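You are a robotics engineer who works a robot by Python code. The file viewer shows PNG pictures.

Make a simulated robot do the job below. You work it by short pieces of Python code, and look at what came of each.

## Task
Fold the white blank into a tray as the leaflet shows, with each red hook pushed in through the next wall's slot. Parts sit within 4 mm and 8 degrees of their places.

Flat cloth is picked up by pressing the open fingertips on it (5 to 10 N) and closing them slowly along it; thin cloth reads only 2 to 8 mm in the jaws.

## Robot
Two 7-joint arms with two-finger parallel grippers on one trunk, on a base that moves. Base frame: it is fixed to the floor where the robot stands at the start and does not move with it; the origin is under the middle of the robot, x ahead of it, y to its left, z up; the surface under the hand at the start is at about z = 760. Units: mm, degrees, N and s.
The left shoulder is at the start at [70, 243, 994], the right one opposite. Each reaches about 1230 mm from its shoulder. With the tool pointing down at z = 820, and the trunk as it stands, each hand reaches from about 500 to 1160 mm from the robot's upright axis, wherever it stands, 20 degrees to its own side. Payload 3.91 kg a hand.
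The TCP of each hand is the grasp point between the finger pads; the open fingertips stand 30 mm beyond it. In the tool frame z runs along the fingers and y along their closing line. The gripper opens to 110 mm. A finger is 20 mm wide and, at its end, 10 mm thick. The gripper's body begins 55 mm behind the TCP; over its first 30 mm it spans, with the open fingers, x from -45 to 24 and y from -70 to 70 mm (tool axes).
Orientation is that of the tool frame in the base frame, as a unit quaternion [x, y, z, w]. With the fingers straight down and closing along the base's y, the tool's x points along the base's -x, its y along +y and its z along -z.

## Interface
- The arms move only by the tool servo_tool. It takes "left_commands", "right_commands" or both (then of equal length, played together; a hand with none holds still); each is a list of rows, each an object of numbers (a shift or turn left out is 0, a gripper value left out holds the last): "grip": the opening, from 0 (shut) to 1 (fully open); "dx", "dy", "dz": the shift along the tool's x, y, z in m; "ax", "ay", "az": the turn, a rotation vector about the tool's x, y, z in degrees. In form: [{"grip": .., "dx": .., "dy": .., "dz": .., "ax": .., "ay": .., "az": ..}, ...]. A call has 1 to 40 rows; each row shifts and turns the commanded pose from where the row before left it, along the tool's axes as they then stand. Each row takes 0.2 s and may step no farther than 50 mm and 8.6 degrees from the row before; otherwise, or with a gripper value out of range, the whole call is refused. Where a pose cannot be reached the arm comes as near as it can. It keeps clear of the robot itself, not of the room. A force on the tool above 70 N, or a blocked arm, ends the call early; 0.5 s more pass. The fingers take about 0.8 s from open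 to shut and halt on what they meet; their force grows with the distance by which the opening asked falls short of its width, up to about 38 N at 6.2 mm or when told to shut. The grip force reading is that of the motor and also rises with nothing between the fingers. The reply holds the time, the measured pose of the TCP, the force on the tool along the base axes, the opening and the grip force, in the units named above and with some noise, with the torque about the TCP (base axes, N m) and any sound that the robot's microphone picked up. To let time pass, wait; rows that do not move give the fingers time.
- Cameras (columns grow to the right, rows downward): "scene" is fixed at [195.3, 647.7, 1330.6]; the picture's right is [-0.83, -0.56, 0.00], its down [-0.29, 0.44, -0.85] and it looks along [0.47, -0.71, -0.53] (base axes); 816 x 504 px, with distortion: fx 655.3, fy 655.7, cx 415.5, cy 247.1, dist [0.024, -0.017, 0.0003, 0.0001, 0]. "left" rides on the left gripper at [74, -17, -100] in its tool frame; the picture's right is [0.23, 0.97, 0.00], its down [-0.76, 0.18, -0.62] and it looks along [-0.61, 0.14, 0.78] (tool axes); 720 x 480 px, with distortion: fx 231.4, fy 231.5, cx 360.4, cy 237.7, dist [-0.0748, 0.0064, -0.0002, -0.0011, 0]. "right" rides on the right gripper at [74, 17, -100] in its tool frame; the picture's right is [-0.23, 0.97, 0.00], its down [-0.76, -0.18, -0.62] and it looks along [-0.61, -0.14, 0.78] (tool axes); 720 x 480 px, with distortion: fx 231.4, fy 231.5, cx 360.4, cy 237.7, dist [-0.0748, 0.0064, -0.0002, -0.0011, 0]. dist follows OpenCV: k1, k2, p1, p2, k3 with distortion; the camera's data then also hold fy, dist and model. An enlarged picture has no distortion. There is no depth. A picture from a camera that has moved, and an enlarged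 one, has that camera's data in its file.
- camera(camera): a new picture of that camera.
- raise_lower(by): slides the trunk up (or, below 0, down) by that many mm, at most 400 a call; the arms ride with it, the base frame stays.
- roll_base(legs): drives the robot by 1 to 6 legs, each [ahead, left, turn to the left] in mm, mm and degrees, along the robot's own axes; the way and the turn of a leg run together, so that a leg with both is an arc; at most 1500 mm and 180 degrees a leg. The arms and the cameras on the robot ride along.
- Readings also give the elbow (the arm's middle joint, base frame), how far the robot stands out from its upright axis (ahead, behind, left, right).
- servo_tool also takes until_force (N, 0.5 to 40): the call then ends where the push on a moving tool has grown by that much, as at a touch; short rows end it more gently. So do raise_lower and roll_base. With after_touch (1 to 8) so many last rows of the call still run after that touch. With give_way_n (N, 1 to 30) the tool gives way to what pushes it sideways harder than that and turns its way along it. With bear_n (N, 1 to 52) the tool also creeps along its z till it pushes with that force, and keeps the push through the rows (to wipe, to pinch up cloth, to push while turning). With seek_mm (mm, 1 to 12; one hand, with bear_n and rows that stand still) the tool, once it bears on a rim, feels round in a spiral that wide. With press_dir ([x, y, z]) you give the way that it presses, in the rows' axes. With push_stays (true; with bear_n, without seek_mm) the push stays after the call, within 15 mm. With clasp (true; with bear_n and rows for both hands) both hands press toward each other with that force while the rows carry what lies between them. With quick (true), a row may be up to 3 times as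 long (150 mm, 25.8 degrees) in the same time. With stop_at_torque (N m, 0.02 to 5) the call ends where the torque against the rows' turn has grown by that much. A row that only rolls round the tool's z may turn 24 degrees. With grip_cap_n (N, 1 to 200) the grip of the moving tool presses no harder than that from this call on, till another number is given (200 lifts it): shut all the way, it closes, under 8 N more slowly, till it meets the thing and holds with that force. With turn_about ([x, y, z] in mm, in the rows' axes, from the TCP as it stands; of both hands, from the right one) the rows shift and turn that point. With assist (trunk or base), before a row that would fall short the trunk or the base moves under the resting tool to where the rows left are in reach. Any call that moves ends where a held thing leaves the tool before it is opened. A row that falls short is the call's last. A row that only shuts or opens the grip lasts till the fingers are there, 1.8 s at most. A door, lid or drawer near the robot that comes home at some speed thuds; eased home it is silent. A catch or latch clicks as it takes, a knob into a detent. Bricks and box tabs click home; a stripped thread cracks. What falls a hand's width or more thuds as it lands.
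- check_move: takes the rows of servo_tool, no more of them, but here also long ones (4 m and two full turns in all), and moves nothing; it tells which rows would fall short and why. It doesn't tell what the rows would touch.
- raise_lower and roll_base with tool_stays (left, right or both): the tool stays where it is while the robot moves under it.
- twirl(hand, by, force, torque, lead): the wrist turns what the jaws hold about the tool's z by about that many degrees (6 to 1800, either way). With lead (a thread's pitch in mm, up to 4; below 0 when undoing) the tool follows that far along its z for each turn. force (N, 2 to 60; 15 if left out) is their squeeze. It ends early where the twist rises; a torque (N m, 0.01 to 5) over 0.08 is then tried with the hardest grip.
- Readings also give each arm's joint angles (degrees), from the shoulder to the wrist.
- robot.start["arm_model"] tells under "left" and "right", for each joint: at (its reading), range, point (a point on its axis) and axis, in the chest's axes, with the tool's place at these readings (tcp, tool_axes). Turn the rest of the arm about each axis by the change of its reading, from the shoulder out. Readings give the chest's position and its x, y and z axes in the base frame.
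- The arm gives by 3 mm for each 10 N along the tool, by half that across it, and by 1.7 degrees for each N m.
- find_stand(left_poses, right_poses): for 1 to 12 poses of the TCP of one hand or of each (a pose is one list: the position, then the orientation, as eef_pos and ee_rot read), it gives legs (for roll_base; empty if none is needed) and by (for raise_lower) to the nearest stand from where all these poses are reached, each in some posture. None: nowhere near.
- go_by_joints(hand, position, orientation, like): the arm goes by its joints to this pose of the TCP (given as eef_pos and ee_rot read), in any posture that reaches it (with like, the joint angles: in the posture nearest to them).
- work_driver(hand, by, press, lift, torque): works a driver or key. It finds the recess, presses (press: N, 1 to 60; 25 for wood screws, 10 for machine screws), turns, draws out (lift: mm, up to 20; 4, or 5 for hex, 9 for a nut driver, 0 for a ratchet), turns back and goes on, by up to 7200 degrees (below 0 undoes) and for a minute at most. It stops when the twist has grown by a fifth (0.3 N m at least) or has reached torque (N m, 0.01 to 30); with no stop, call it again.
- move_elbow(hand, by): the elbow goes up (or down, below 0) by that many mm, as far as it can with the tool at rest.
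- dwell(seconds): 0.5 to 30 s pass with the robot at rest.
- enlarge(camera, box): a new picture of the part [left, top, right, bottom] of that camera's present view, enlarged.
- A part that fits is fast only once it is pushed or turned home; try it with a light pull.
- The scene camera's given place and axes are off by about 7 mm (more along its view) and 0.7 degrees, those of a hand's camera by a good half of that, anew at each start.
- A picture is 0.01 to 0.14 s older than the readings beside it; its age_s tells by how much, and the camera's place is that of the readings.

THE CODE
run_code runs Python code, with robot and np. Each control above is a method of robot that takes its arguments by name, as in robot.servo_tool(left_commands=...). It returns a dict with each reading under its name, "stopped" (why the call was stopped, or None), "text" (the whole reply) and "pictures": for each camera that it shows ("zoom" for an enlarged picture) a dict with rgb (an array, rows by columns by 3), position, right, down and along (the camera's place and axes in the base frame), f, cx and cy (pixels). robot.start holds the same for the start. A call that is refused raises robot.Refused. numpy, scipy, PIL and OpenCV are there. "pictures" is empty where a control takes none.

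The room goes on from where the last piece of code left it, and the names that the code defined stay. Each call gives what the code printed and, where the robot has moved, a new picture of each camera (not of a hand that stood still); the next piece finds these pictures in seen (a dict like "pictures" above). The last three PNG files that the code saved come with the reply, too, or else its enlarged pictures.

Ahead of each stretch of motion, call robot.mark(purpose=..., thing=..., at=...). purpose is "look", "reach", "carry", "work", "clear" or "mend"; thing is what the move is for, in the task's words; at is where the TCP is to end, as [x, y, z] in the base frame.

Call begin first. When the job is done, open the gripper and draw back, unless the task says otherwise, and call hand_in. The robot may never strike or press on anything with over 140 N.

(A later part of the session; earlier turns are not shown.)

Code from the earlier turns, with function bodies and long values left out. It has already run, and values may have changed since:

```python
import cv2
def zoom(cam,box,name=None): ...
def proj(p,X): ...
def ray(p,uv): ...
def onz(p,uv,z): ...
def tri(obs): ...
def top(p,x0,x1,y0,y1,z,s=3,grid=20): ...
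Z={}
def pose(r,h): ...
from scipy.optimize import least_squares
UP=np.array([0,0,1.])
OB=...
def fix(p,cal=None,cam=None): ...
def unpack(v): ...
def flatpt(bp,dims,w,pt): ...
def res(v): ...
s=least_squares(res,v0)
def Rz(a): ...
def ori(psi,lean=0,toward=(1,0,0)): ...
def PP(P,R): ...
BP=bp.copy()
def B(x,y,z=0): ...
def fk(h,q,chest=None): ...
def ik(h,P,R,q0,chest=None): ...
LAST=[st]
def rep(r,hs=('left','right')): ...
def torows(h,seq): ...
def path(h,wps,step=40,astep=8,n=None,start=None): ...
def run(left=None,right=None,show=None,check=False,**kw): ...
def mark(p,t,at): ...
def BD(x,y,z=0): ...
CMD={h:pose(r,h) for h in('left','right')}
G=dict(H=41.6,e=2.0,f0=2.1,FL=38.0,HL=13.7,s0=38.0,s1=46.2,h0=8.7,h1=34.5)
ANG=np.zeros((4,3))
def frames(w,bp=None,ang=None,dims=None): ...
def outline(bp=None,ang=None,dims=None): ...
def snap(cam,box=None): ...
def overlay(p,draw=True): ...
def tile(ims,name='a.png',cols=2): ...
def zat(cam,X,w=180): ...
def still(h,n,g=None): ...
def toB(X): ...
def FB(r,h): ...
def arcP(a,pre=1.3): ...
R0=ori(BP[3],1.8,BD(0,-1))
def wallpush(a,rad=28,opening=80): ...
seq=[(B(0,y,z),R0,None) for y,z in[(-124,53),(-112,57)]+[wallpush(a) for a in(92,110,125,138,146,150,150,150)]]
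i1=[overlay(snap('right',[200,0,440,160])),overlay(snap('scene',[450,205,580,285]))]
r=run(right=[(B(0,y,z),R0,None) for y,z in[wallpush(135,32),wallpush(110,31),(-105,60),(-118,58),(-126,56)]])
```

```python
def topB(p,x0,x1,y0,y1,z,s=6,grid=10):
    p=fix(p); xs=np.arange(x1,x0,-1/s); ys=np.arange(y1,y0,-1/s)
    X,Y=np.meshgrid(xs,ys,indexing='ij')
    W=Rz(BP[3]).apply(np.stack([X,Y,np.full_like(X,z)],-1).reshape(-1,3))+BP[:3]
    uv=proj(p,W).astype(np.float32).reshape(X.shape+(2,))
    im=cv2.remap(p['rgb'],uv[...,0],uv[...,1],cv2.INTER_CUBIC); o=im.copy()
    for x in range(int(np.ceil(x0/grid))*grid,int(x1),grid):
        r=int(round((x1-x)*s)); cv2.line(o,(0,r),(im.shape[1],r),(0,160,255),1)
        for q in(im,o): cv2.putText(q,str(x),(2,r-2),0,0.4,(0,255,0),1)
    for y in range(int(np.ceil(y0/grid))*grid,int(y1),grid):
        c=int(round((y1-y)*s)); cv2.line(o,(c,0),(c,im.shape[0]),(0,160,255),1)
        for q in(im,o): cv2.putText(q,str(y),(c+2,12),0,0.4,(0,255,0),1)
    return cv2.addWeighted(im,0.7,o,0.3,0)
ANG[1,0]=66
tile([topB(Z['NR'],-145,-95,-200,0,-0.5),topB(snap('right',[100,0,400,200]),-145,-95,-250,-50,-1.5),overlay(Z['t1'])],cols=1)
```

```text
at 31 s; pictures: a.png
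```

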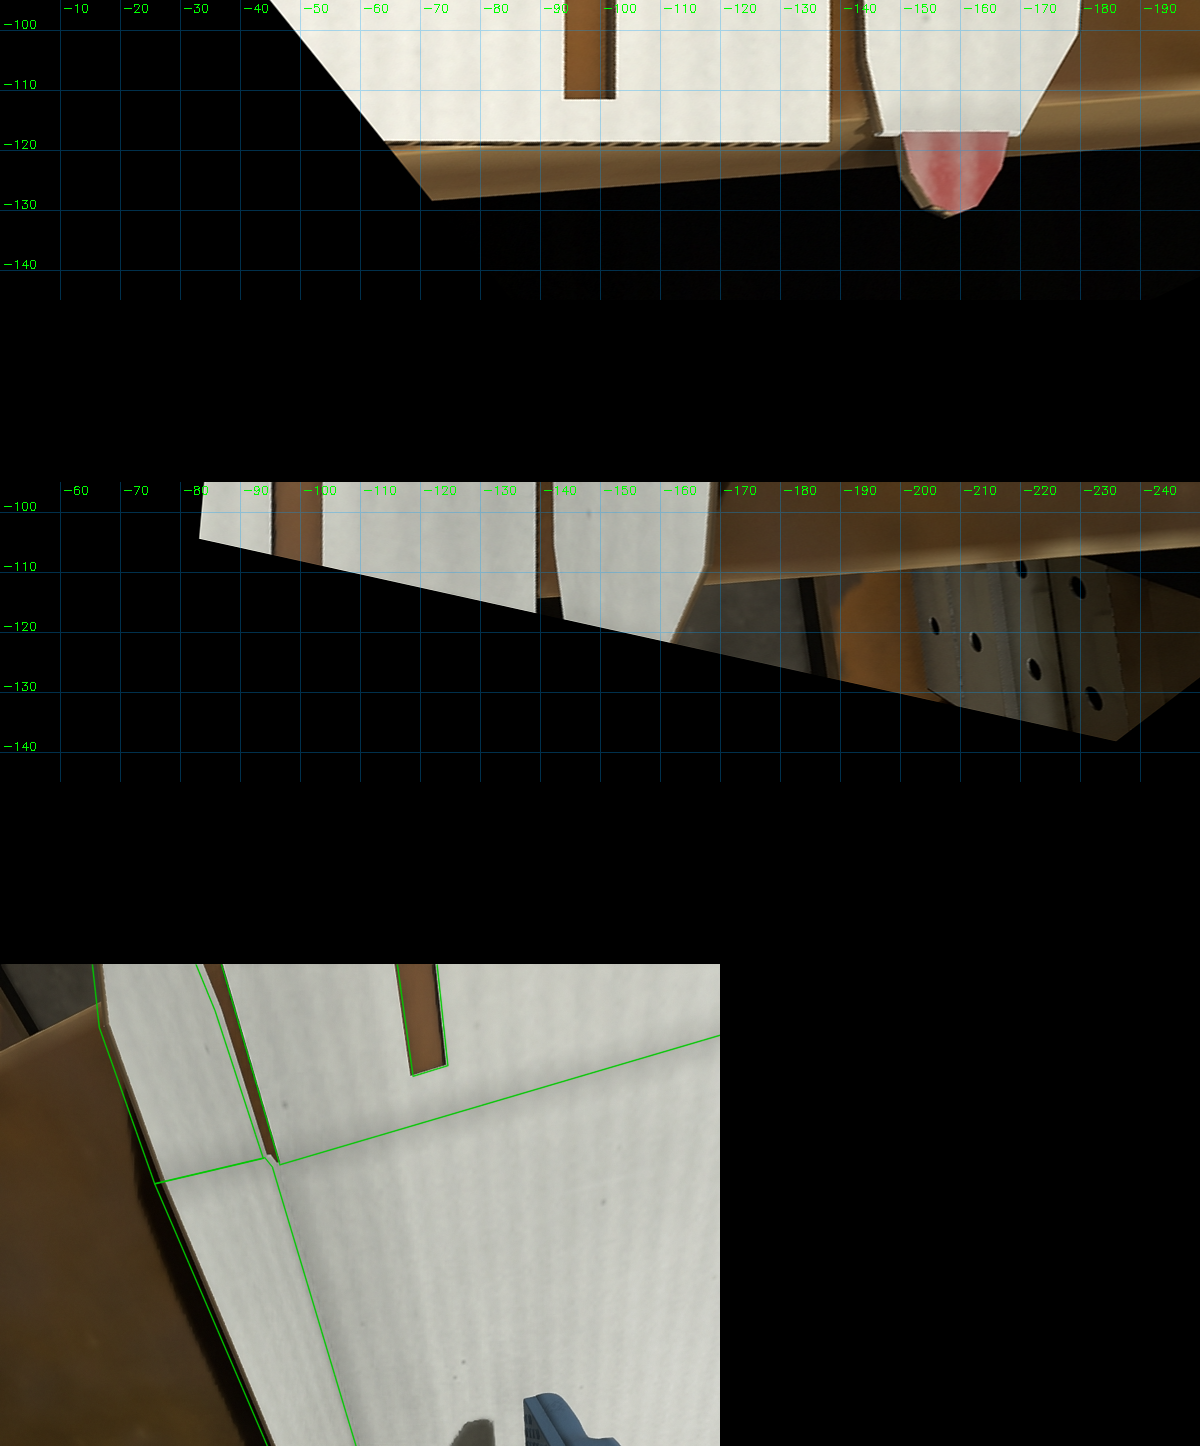

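```python
def tcp_from_edge(E,R,outdir,opening):
    y=R.apply([0,1,0]); y=y*np.sign(y@outdir)
    return E-R.apply([0,0,30])-y*opening/2
def sync(h):
    CMD[h]=(pose(LAST[0],h)[0],CMD[h][1])
CMD['right']=(CMD['right'][0]+BD(-0.7,-1.5),CMD['right'][1])
Pl,Rl=CMD['left']
mark('work','white blank',Pl+BD(-14,0))
r=run(left=[(Pl+BD(-d,0),Rl,None) for d in(3,8,13,16,14)],bear_n=25,push_stays=True)
print(toB(pose(r,'left')[0]),FB(r,'left'))
n=BD(-1,0); R1=ori(BP[3]+90,25,n)
Pa=tcp_from_edge(B(-118.3-14-6,-55,12),R1,n,80)
mark('reach','near wall of the blank',Pa)
seq=path('right',[(B(-3,-124,82),ori(BP[3]+8)),(B(-85,-75,90),ori(BP[3]+80,18,n)),(Pa,R1)])
run(right=seq,check=True)
r=run(right=seq)
BP[:3]+=BD(-13,0)
tile([overlay(snap('right')),overlay(snap('left')),overlay(snap('left',[400,40,600,180])),overlay(snap('scene',[430,205,560,285]))])
```

```text
> left joints allow a turn about the tool's z of: [260.0, -120.0]
t=32.0 left P [550.4 128.4 791.2] P-cmd [ 2.  -0.7  0.3] rot err [-0.2 -0.7 -0.1] F [ 7.3 -1.  25.1] M [0.02, -0.07, 0.03] open 40.0 gf 0.1
[ -9.9 102.3  30.2] [ 7.4 -0.2 25.1]
every row is in reach
  > right joints allow a turn about the tool's z of: [180.0, -240.0]
t=35.3 right P [431.5 -16.6 817.6] P-cmd [2.  0.3 0.5] rot err [-0.   0.1  0.2] F [ 0.3 -0.3  0. ] M [0.01, -0.03, -0.05] open 80.1 gf 0.0
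at 35 s; pictures: scene, right, left, a.png
```

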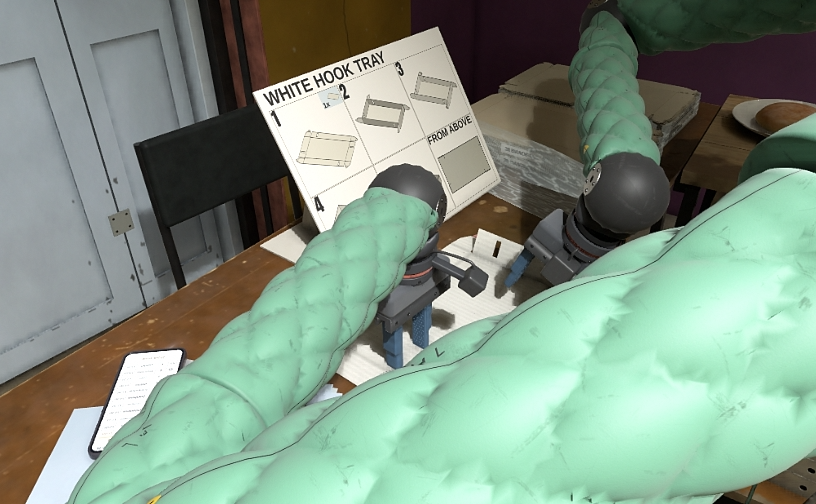

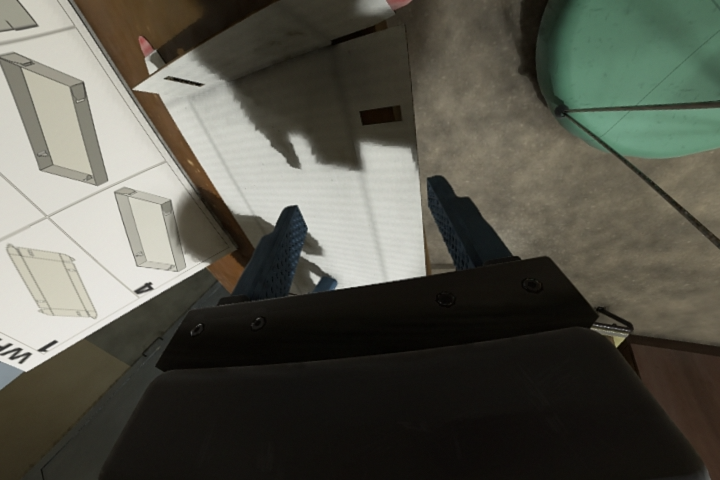

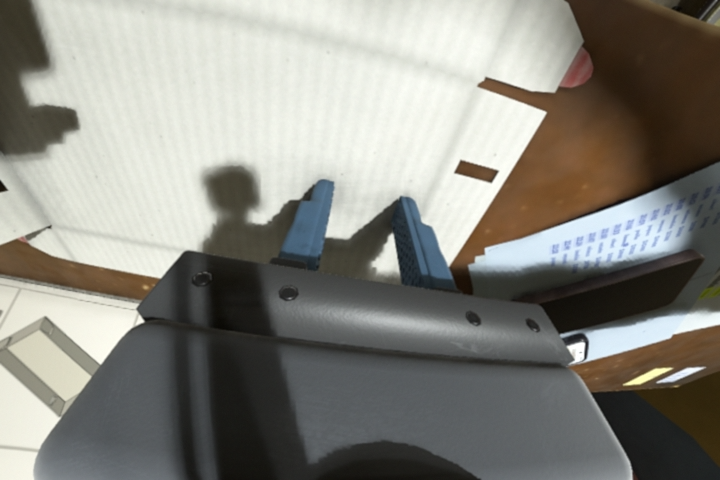

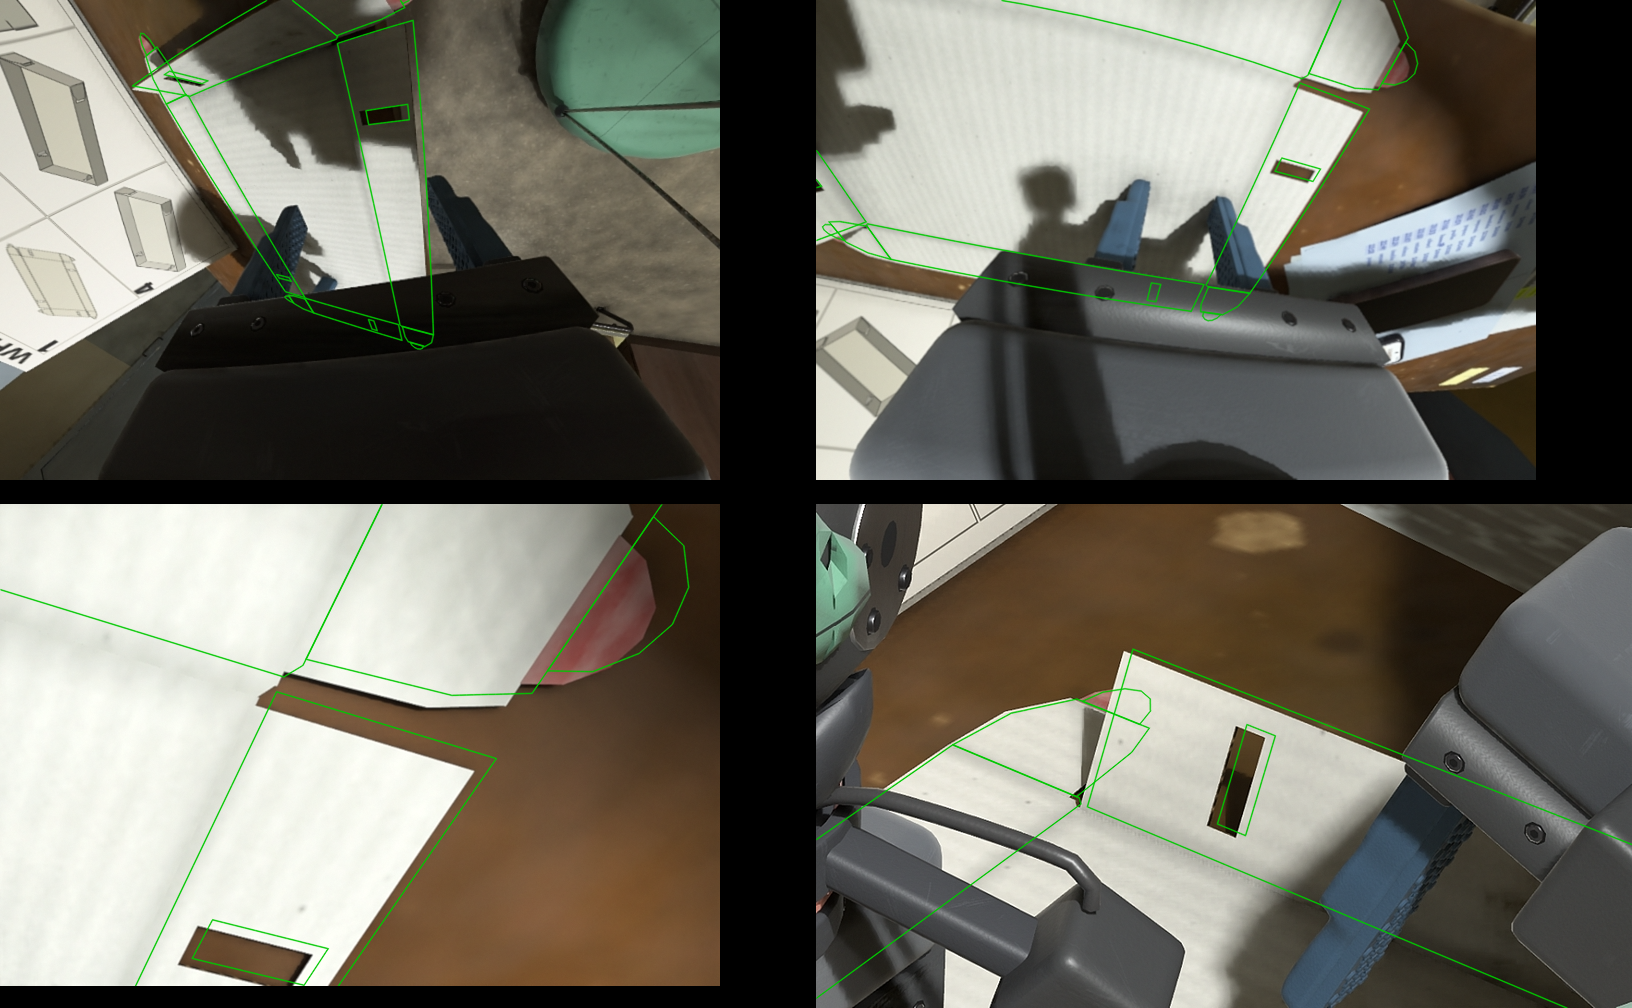

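```python
OB+= [('r3',2,dict(root=(358,201),si_n=(573,60),si_f=(629,42))),('r3',1,dict(fr=(328,191))),
('r4',1,dict(corner=(316,371),root=(477,344),so_n=(306,258),so_f=(298,233),si_f=(412,209),si_n=(417,238))),('r4',0,dict(hl=(329,396),sl=(371,379))),
('l2',3,dict(corner=(419,249),root=(226,191),so_n=(282,422),so_f=(263,455),si_f=(161,430),si_n=(178,395))),('l2',2,dict(fr=(249,162),sl=(378,193),hl=(447,192)))]
ZT=[761,0.5]
s=least_squares(res,s.x); cal,bp,dims,pts=unpack(s.x)
print(s.cost,len(s.fun),cal,bp,dims); print({n:np.round(pts[n],1).tolist() for n in pts})
CAL=cal; DIM=dims.copy()
from scipy.ndimage import map_coordinates,gaussian_filter
def samples(parts,bp,ang):
    X=[];D=[]
    for w,k,L in outline(bp,ang):
        if (w,k) not in parts and w not in parts: continue
        ed={'wall':[(0,1,8),(1,2,30)],'slot':[(0,1,6),(1,2,2),(2,3,6),(3,0,2)],'flap':[(1,2,5),(2,3,5),(4,5,3),(5,0,5)],'hook':[(1,2,2),(2,3,2),(3,4,2),(4,5,2),(5,6,2),(6,0,2)]}[k]
        for i,j,n in ed:
            for t in (np.arange(n)+.5)/n: X.append(L[i]*(1-t)+L[j]*t); D.append((L[j]-L[i])/np.linalg.norm(L[j]-L[i]))
    return np.array(X),np.array(D)
def fitedges(pics,parts,free,rng=(4,2.5,1.5),apply=True):
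    """free: list of 'x','y','yaw' or (wall,joint)"""
    def mk(v):
        b=BP.copy();a=ANG.copy()
        for f,d in zip(free,v):
            if isinstance(f,str): b[['x','y','z','yaw'].index(f)]+=d
            else: a[f]+=d
        return b,a
    v=np.zeros(len(free)); Q=[(fix(p),gaussian_filter(np.sqrt(p['rgb'][...,2].astype(float)+5),1.2)) for p in pics]
    for rg in rng:
        X,D=samples(parts,*mk(v)); M=[]
        for q,g in Q:
            d=X-q['position']; dep=d@q['along']; uv=proj(q,X); t=proj(q,X+D)-uv; t/=np.linalg.norm(t,axis=1)[:,None]+1e-9; nn=np.stack([-t[:,1],t[:,0]],1)
            sc=q['f']/np.maximum(dep,1); ok=(dep>0.4*np.linalg.norm(d,axis=1))&(uv[:,0]>4)&(uv[:,1]>4)&(uv[:,0]<g.shape[1]-5)&(uv[:,1]<g.shape[0]-5)
            I=[];U=[]
            for i in np.where(ok)[0]:
                k=np.arange(-rg*sc[i],rg*sc[i]+.1,.5); pp=uv[i]+k[:,None]*nn[i]
                if len(k)<5: continue
                gr=np.abs(np.gradient(map_coordinates(g,[pp[:,1],pp[:,0]],order=1,mode='nearest')))*2; j=gr.argmax()
                if gr[j]>0.35 and 0<j<len(k)-1: I.append(i);U.append(pp[j])
            if I: M.append((q,np.array(I),np.array(U),nn[I],sc[I]))
        def f(v):
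            X,_=samples(parts,*mk(v)); return np.r_[np.concatenate([((proj(q,X[I])-U)*nn).sum(1)/sc for q,I,U,nn,sc in M]),v*0.02]
        s_=least_squares(f,v,loss='cauchy',f_scale=0.7); v=s_.x
    b,a=mk(v); print('fit n',len(s_.fun),'med',round(float(np.median(np.abs(s_.fun))),2),'d',v,'BP',b,'ANG',np.round(a,0).tolist())
    if apply: BP[:]=b;ANG[:]=a
BP[2]=bp[2]
pp=[snap('right',[300,0,480,160]),snap('right',[120,20,270,120]),snap('left',[400,40,600,180]),snap('scene',[430,205,560,285])]
fitedges(pp,[0,1,2,3],['x','y','yaw',(1,0)])
tile([overlay(p) for p in pp])
```

```text
44.38185561896437 230 {'scene': array([ 5.3,  2.1,  3.5, -0.9, -0. ,  0.6]), 'left': array([-0.8,  0.4,  1.6,  0.1, -0.6, -0.2]), 'right': array([-4. , -0.6,  2.7,  0.5,  0.2, -0.1])} [548.8  26.1 760.6  -6.2] [152.4 281.6]
{'corner': [-1.0, 1.5, 41.7], 'so_n': [-1.0, 37.4, 34.6], 'so_f': [-1.0, 45.5, 34.6], 'si_f': [-1.0, 45.6, 8.8], 'si_n': [-1.0, 37.3, 8.8], 'root': [-1.0, 1.2, 0.0], 'hl': [1.0, 40.1, 7.7], 'hh': [1.0, 40.0, 30.5], 'sh': [1.0, 23.8, 39.7], 'sl': [1.0, 27.9, 4.6], 'fr': [1.0, 2.1, 3.5], 'tip': [1.0, 53.4, 20.3]}
fit n 207 med 0.24 d [ 1.9 -0.2  0.1  2.5] BP [538.4  26.8 760.6  -6. ] ANG [[0.0, 0.0, 0.0], [68.0, 0.0, 0.0], [0.0, 0.0, 0.0], [0.0, 0.0, 0.0]]
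at 35 s; pictures: a.png
```

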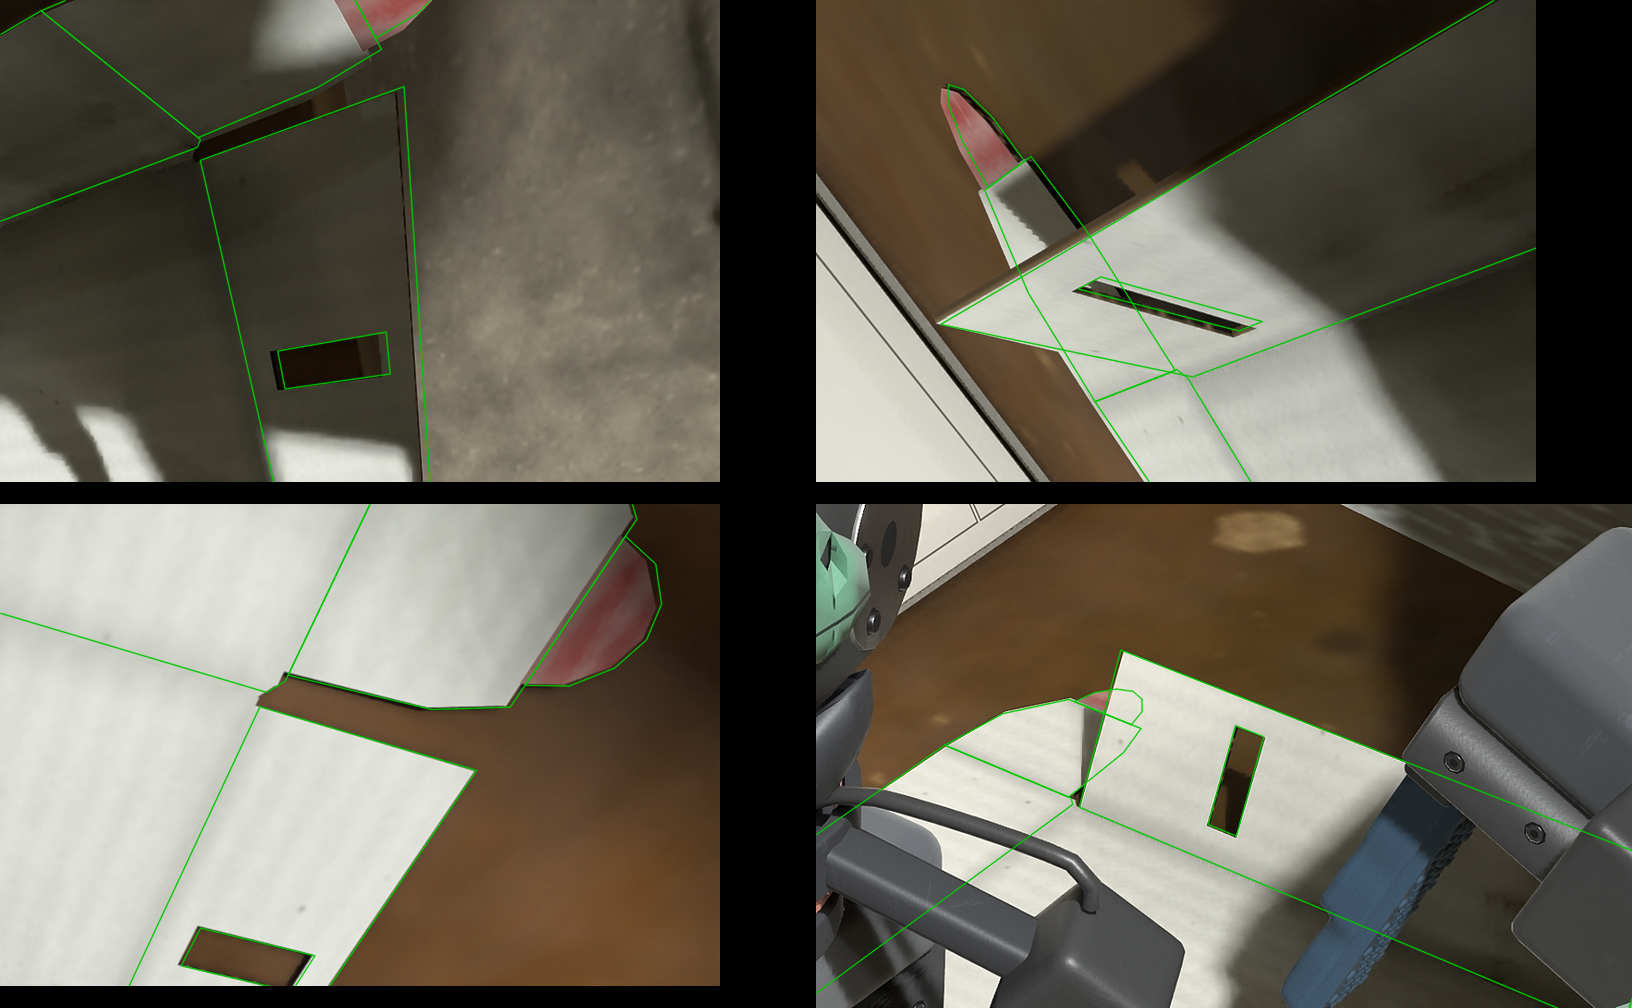

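```python
G.update(e=1.4,s0=37.4,s1=45.6)
def wallgeo(w,s):
    f=frames(w); return f['O']+f['t']*s-UP*0.5,f['n']
def edgepose(w,s,psi,a,lean,d,pre,opening):
    O,n=wallgeo(w,s); R=ori(psi,lean,n); ar=np.radians(a)
    Q=O+41.6*(n*np.cos(ar)+UP*np.sin(ar))
    return tcp_from_edge(Q+R.apply([0,0,d])-n*pre,R,n,opening),R,None
def facepose(w,s,psi,a,lean,opening,rad=30):
    O,n=wallgeo(w,s); R=ori(psi,lean,n); ar=np.radians(a)
    E=O+rad*(n*np.cos(ar)+UP*np.sin(ar))+0.9*(n*np.sin(ar)-UP*np.cos(ar))
    return tcp_from_edge(E,R,n,opening),R,None
psi=BP[3]+90
mark('work','near wall of the blank',facepose(2,-55,psi,128,3,80)[0])
seq=path('right',[edgepose(2,-55,psi,0,25,8,-2.5,80)],step=9)+[edgepose(2,-55,psi,a,l,8,p,80) for a,l,p in((0,25,1),(1,25,3),(5,25,3.5),(12,25,3.5),(21,25,3.5),(32,24,3),(44,22,2.5))]
r=run(right=seq,show=['left','right']); print(FB(r,'right'))
ANG[2,0]=45
tile([overlay(snap('right',[300,0,540,200])),overlay(snap('left',[360,0,600,160]))])
```

```text
> right joints allow a turn about the tool's z of: [180.0, -240.0]
t=37.6 left P [550.4 128.6 791.2] P-cmd [0.  0.2 0. ] rot err [-0.2 -0.7  0.1] F [ 6.7 -2.  24.3] M [0.03, -0.09, 0.11] open 40.0 gf 0.1
t=37.6 right P [456.1 -20.1 822.3] P-cmd [-2.2 -0.  -2.1] rot err [0.4 0.  0.4] F [-4.6 -0.1 -0.6] M [0.03, 0.11, 0.0] open 80.5 gf 1.9
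[-4.6 -0.6 -0.6]
at 38 s; pictures: scene, right, a.png
```

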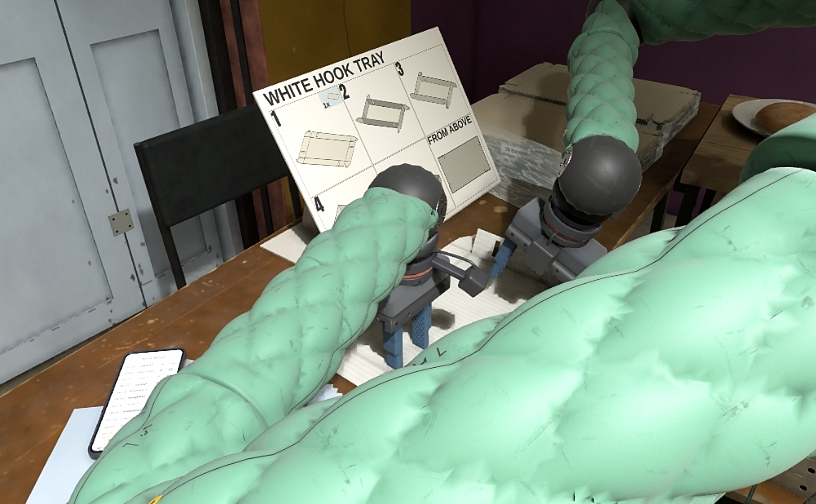

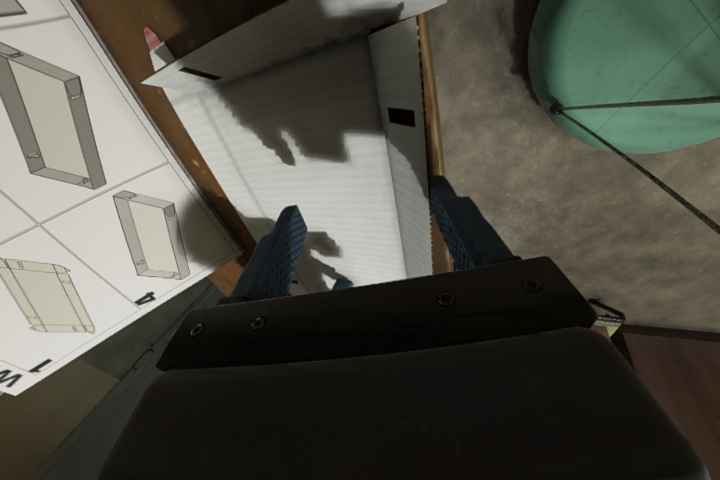

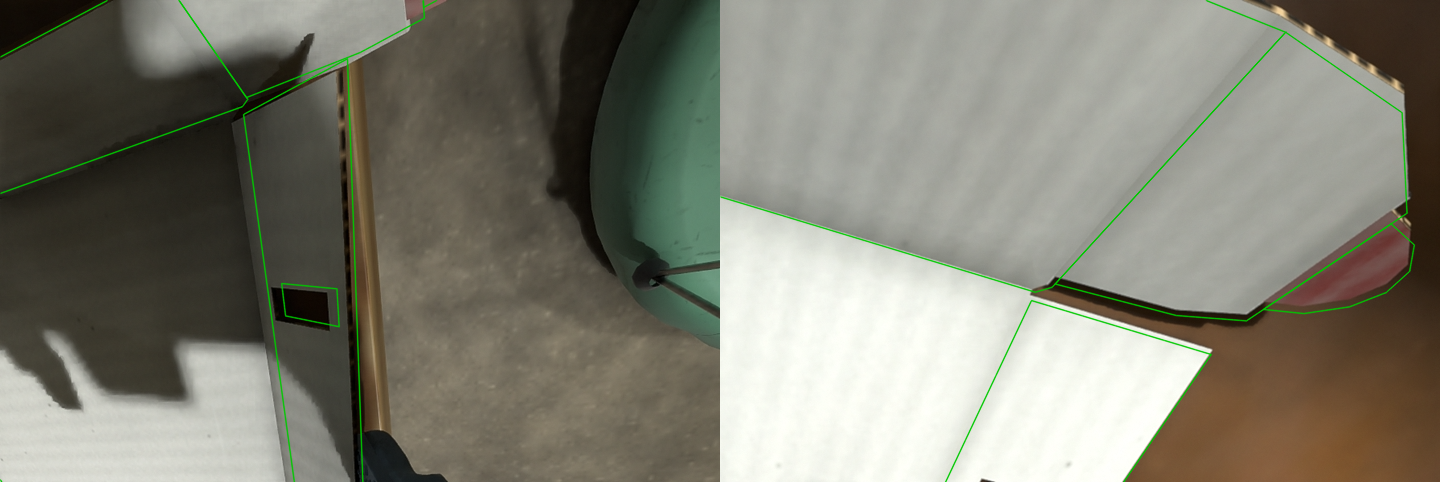

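```python
seq=[edgepose(2,-55,psi,58,17,9,1.5,80),edgepose(2,-55,psi,74,11,10,1,80)]+[facepose(2,-55,psi,a,l,80) for a,l in((92,6),(108,3),(120,3),(127,3),(129,3))]
r=run(right=seq); print(FB(r,'right'))
ANG[2,0]=126
pp=[snap('right',[300,0,540,200]),snap('left',[360,0,600,160])]
fitedges(pp+[snap('scene',[430,205,560,285])],[0,1,2,3],['x','y','yaw',(1,0),(2,0)])
tile([overlay(p) for p in pp])
r=robot.dwell(seconds=3.5);rep(r,['right'])
```

```text
> right joints allow a turn about the tool's z of: [180.0, -200.0]
t=39.3 right P [511.9 -26.4 817. ] P-cmd [-1.2 -0.6  1. ] rot err [0.1 0.3 0. ] F [-3.4  0.   2.3] M [0.0, 0.22, -0.02] open 80.4 gf 1.5
[-3.4 -0.4  2.3]
fit n 112 med 0.24 d [-0.   0.7  0.3 -0.4  2.6] BP [538.4  27.5 760.6  -5.7] ANG [[0.0, 0.0, 0.0], [68.0, 0.0, 0.0], [129.0, 0.0, 0.0], [0.0, 0.0, 0.0]]
t=42.8 right P [512.  -26.4 816.9] P-cmd [-1.1 -0.6  0.9] rot err [0.1 0.3 0. ] F [-2.   0.   2.7] M [-0.01, 0.18, 0.01] open 80.4 gf 1.3
at 43 s; pictures: scene, right, a.png
```

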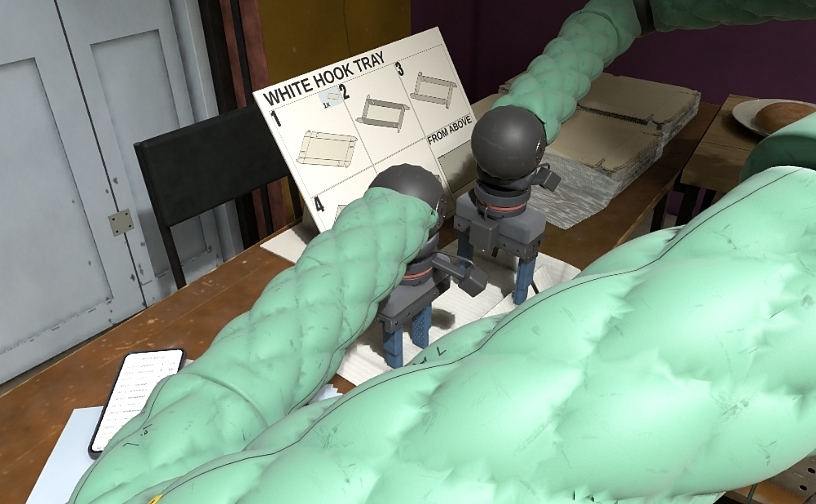

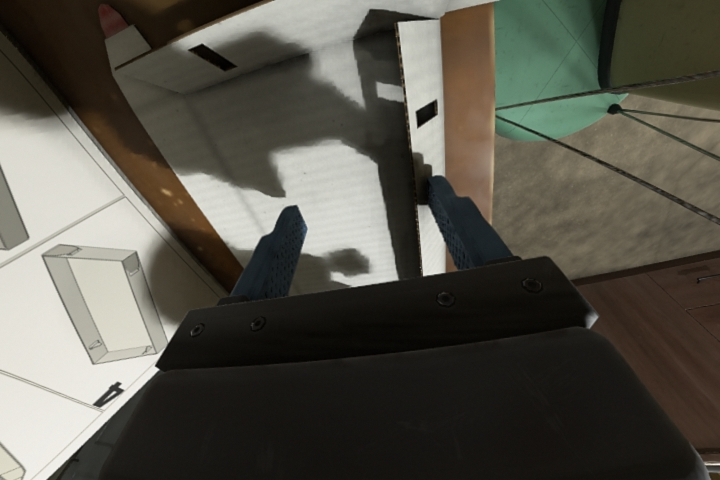

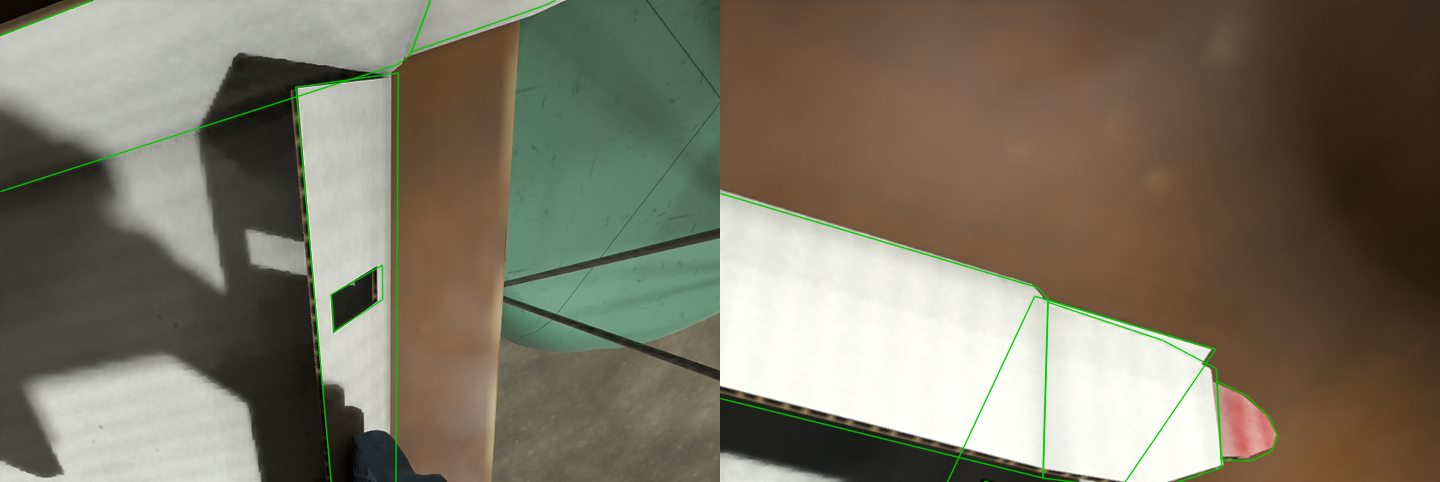

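```python
mark('clear','near wall of the blank',B(-50,-55,80))
seq=[facepose(2,-55,psi,a,l,80,rad) for a,l,rad in((115,3,32),(95,2,35),(76,1,38),(70,0,46))]
Rh=ori(BP[3]+90)
seq+=path('right',[(B(-45,-55,82),Rh)],start=seq[-1][:2])
r=run(right=seq)
mark('reach','white blank',B(0,-58,30))
r=run(right=path('right',[(B(-8,-57,76),Rh,90),(B(0,-58,45),Rh),(B(0,-58,34),Rh)],step=25))
r=run(right=still('right',2),bear_n=28,push_stays=True)
ANG[2,0]=72
pp=[snap('right',[360,0,600,200]),snap('left',[360,0,600,160])]
fitedges(pp,[0,1,2,3],['x','y','yaw',(1,0),(2,0)],rng=(6,3,1.5))
tile([overlay(p) for p in pp])
```

```text
> right joints allow a turn about the tool's z of: [170.0, -190.0]
t=44.1 right P [488.  -21.6 841.8] P-cmd [-0.2  1.2 -0.8] rot err [ 0.2 -0.  -0.3] F [-0.9 -0.4  0.1] M [0.0, 0.0, -0.02] open 80.0 gf 0.0
  > right joints allow a turn about the tool's z of: [190.0, -190.0]
t=45.5 right P [531.4 -28.6 791.7] P-cmd [-1.2  1.6 -2.9] rot err [ 0.2 -0.  -0.3] F [-0.8  0.4 -0.1] M [0.03, 0.03, -0.04] open 90.0 gf 0.0
  > right joints allow a turn about the tool's z of: [190.0, -190.0]
t=46.2 right P [529.8 -30.  792.1] P-cmd [-2.8  0.2 -2.5] rot err [ 0.2 -0.  -0.3] F [-1.7 -1.6 23.5] M [-0.09, 0.1, -0.04] open 89.9 gf 0.0
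fit n 61 med 0.22 d [ 1.3 -0.1  0.7 17.9 -1.1] BP [539.7  27.3 760.6  -5. ] ANG [[0.0, 0.0, 0.0], [86.0, 0.0, 0.0], [71.0, 0.0, 0.0], [0.0, 0.0, 0.0]]
at 46 s; pictures: scene, right, a.png
```

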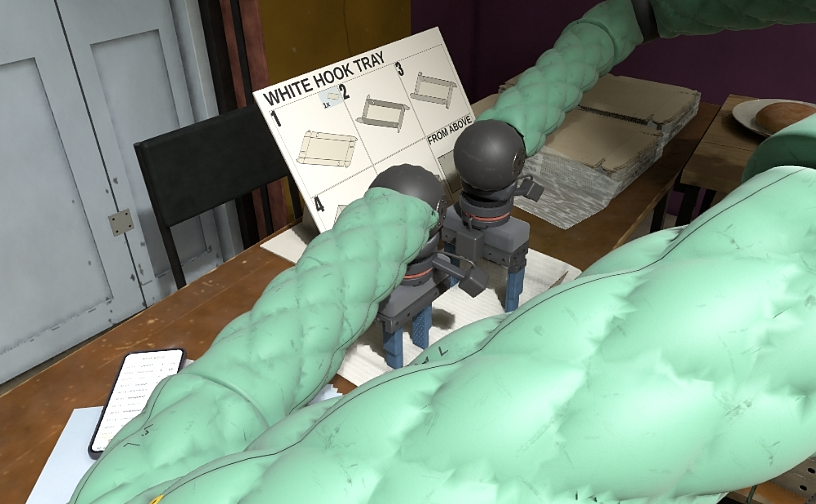

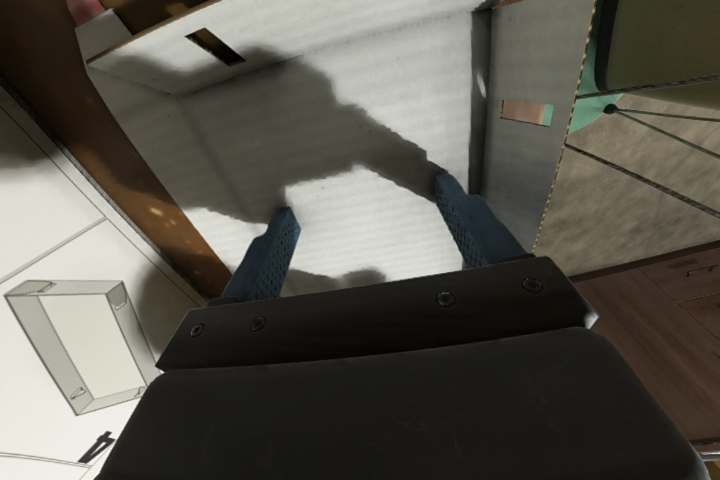

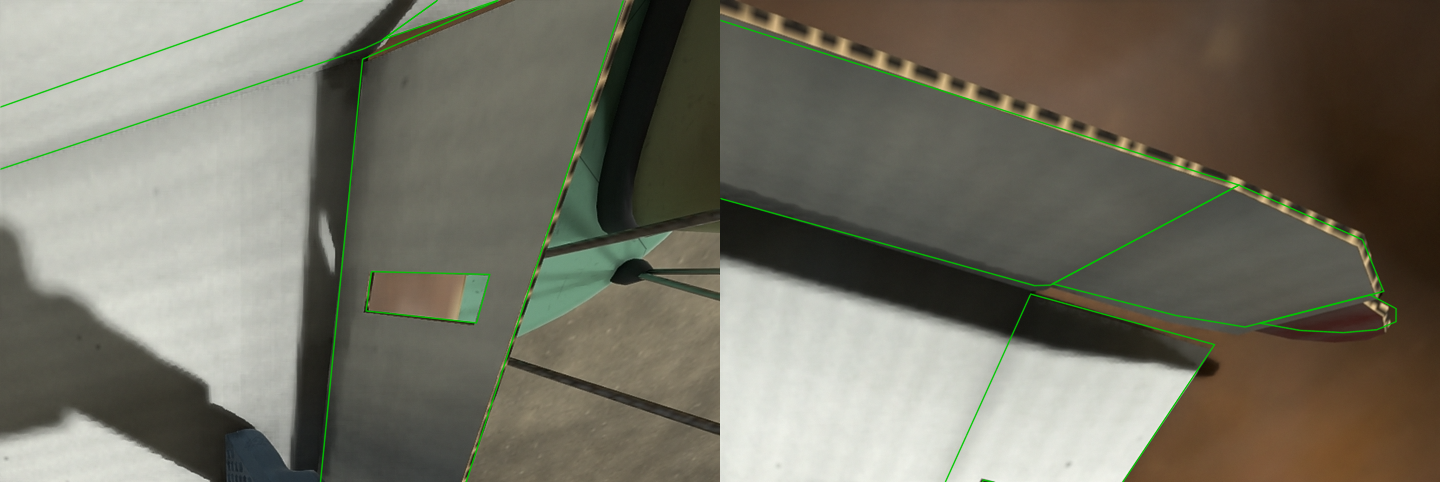

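```python
ANG[1,0]=68; BP[3]=-5.3
def BZ(x,y,z): 
    P=B(x,y,0); P[2]=z; return P
Rl=ori(BP[3],1.8,BD(0,1))
mark('reach','left wall of the blank',BZ(-5,139,788))
r=run(left=path('left',[(BZ(-1,104,800),None,80),(BZ(-5,144,801),Rl),(BZ(-5,148,796),Rl)],step=16))
print(toB(pose(r,'left')[0]))
```

```text
> left joints allow a turn about the tool's z of: [250.0, -110.0]
t=47.7 left P [544.9 173.2 792. ] P-cmd [-3.5 -1.9 -4. ] rot err [ 0.4  0.  -0.3] F [ -3.1 -10.2  17.2] M [0.5, -0.01, -0.01] open 78.5 gf 0.0
[ -8.3 145.7  31.4]
at 48 s; pictures: scene, left
```

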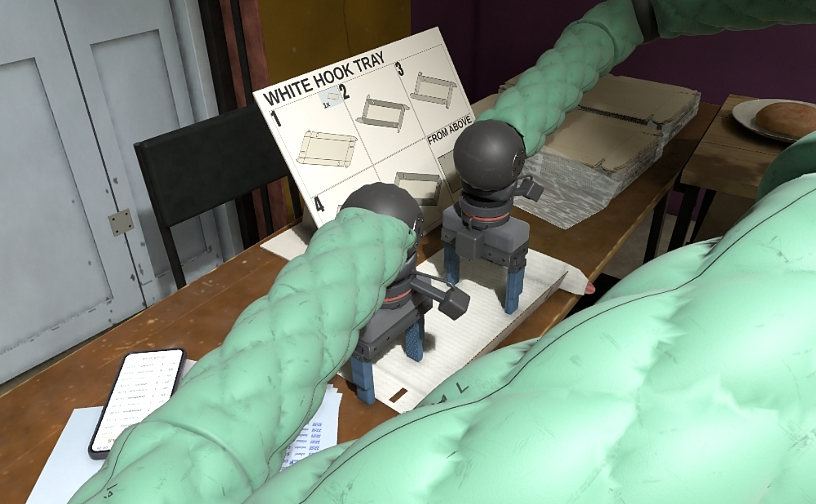

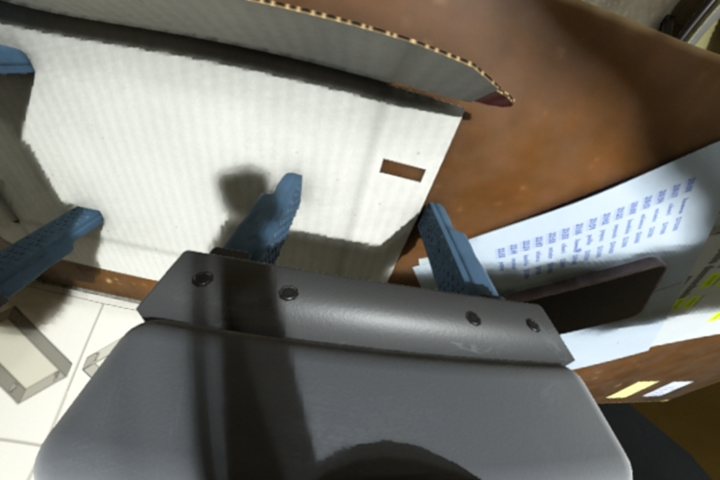

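```python
CMD['left']=(CMD['left'][0]+[-2.5,0,-9.2],Rl)
mark('work','left wall of the blank',BZ(-7,139,790))
r=run(left=[(BZ(-7,y,z),Rl,None) for y,z in((146,789.5),(143.5,790),(141.5,790),(140,790),(139.5,790),(139.5,790))],show=['left','right'])
print(toB(pose(r,'left')[0]),FB(r,'left'))
tile([overlay(snap('left',[370,180,490,260]),False),overlay(snap('scene',[330,365,410,415]),False)])
```

```text
> left joints allow a turn about the tool's z of: [250.0, -110.0]
t=49.0 left P [545.1 171.6 791.3] P-cmd [-0.5  4.7  1.3] rot err [0.9 0.1 0. ] F [-1.8  8.1  7. ] M [0.57, -0.01, 0.09] open 80.9 gf 3.7
t=49.0 right P [530.  -29.5 792.1] P-cmd [0.2 0.5 0. ] rot err [-0.1  0.1 -0.1] F [-3.6 -5.8 29. ] M [-0.17, 0.05, 0.02] open 89.9 gf 0.0
[ -8.  144.2  30.7] [-2.5  7.9  7. ]
at 49 s; pictures: scene, a.png
```

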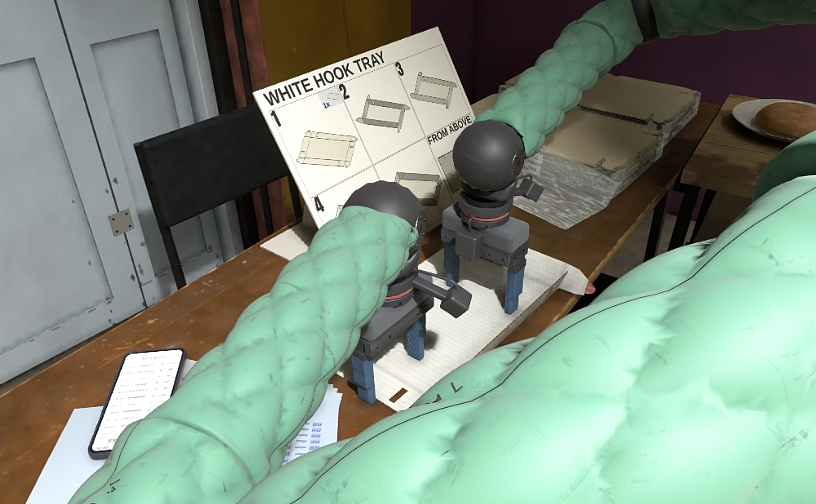

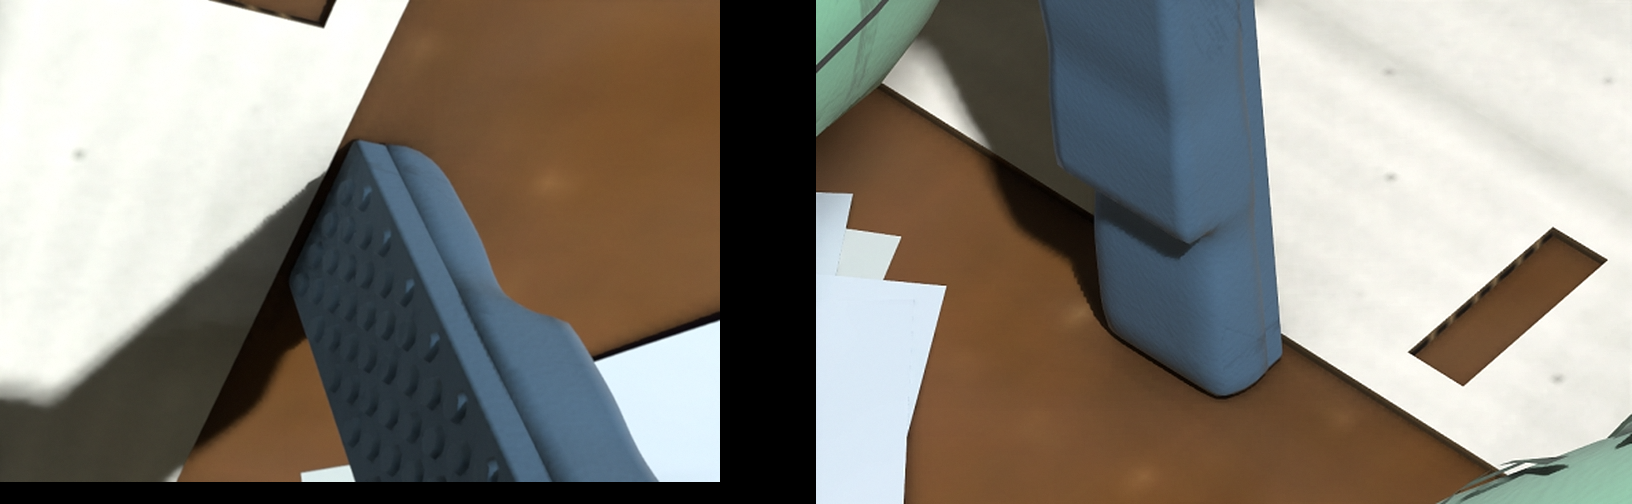

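```python
P0=CMD['left'][0].copy(); inw=BD(0,-1)
seq=[(P0+inw*a+UP*b,Rl,None) for a,b in((1.5,.6),(2.5,.9),(2.8,1.0),(2.8,1.2),(2.8,2))]+[(arcP(a,2.8)+UP*2,Rl,None) for a in (2,5,9,14,20,27,35)]
mark('work','left wall of the blank',facepose(3,-7,BP[3],129,2,80)[0])
r=run(left=seq,bear_n=9,press_dir=[0,-1,0],show=['left','right'])
print(toB(pose(r,'left')[0]),FB(r,'left'))
```

```text
> left joints allow a turn about the tool's z of: [250.0, -120.0]
t=51.9 left P [545.2 163.5 813.5] P-cmd [ 0.5  6.8 -2. ] rot err [ 0.3 -0.1 -0.2] F [-0.2  1.8  0. ] M [0.08, -0.04, 0.0] open 80.1 gf 0.4
t=51.9 right P [530.2 -29.6 792.1] P-cmd [0.4 0.4 0. ] rot err [-0.1  0.1 -0.1] F [-2.7 -4.8 28.7] M [-0.11, 0.03, -0.05] open 89.9 gf 0.0
[ -7.1 136.1  52.9] [-0.4  1.8  0. ]
at 52 s; pictures: scene, left
```

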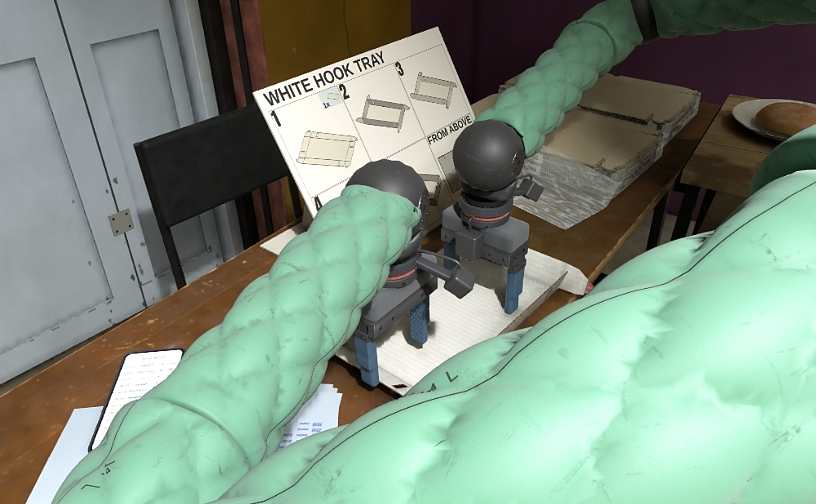

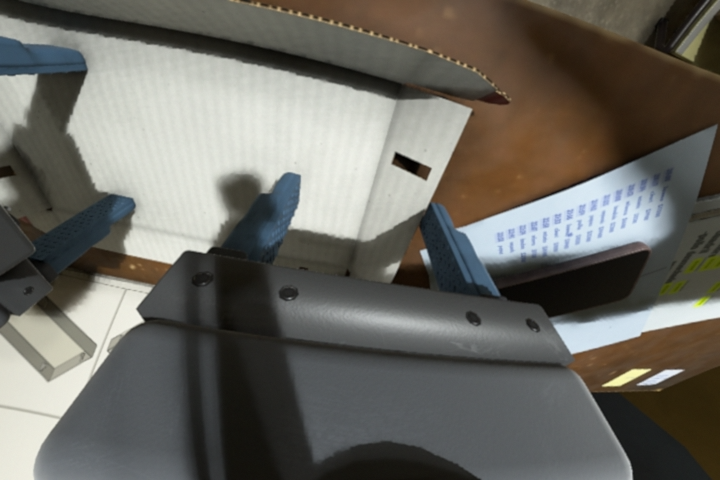

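```python
CMD['left']=(CMD['left'][0]+inw*1.0+UP*1.0,Rl)
psi=BP[3]
seq=[edgepose(3,-7,psi,a,l,d,p,80) for a,l,d,p in((41,2,1.5,3.5),(52,3,3,3),(68,5,7,2))]+[facepose(3,-7,psi,a,l,80) for a,l in((90,7),(108,9),(120,10),(127,10),(129,10))]
r=run(left=seq); print(FB(r,'left'))
ANG[3,0]=127
pp=[snap('left',[300,40,600,240]),snap('scene',[330,320,460,410])]
fitedges(pp,[0,2,3],['x','y','yaw',(3,0),(2,0)])
tile([overlay(p) for p in pp])
```

```text
> left joints allow a turn about the tool's z of: [250.0, -120.0]
t=54.0 left P [541.6 116.9 821.4] P-cmd [0.7 0.9 0.9] rot err [-0.  -0.2  0. ] F [1.  3.5 4.5] M [0.22, -0.07, -0.05] open 80.3 gf 1.2
[0.7 3.6 4.5]
fit n 113 med 0.18 d [-2.2 -0.1 -0.8  0.2  0. ] BP [537.5  27.2 760.6  -6.1] ANG [[0.0, 0.0, 0.0], [68.0, 0.0, 0.0], [71.0, 0.0, 0.0], [127.0, 0.0, 0.0]]
at 54 s; pictures: scene, left, a.png
```

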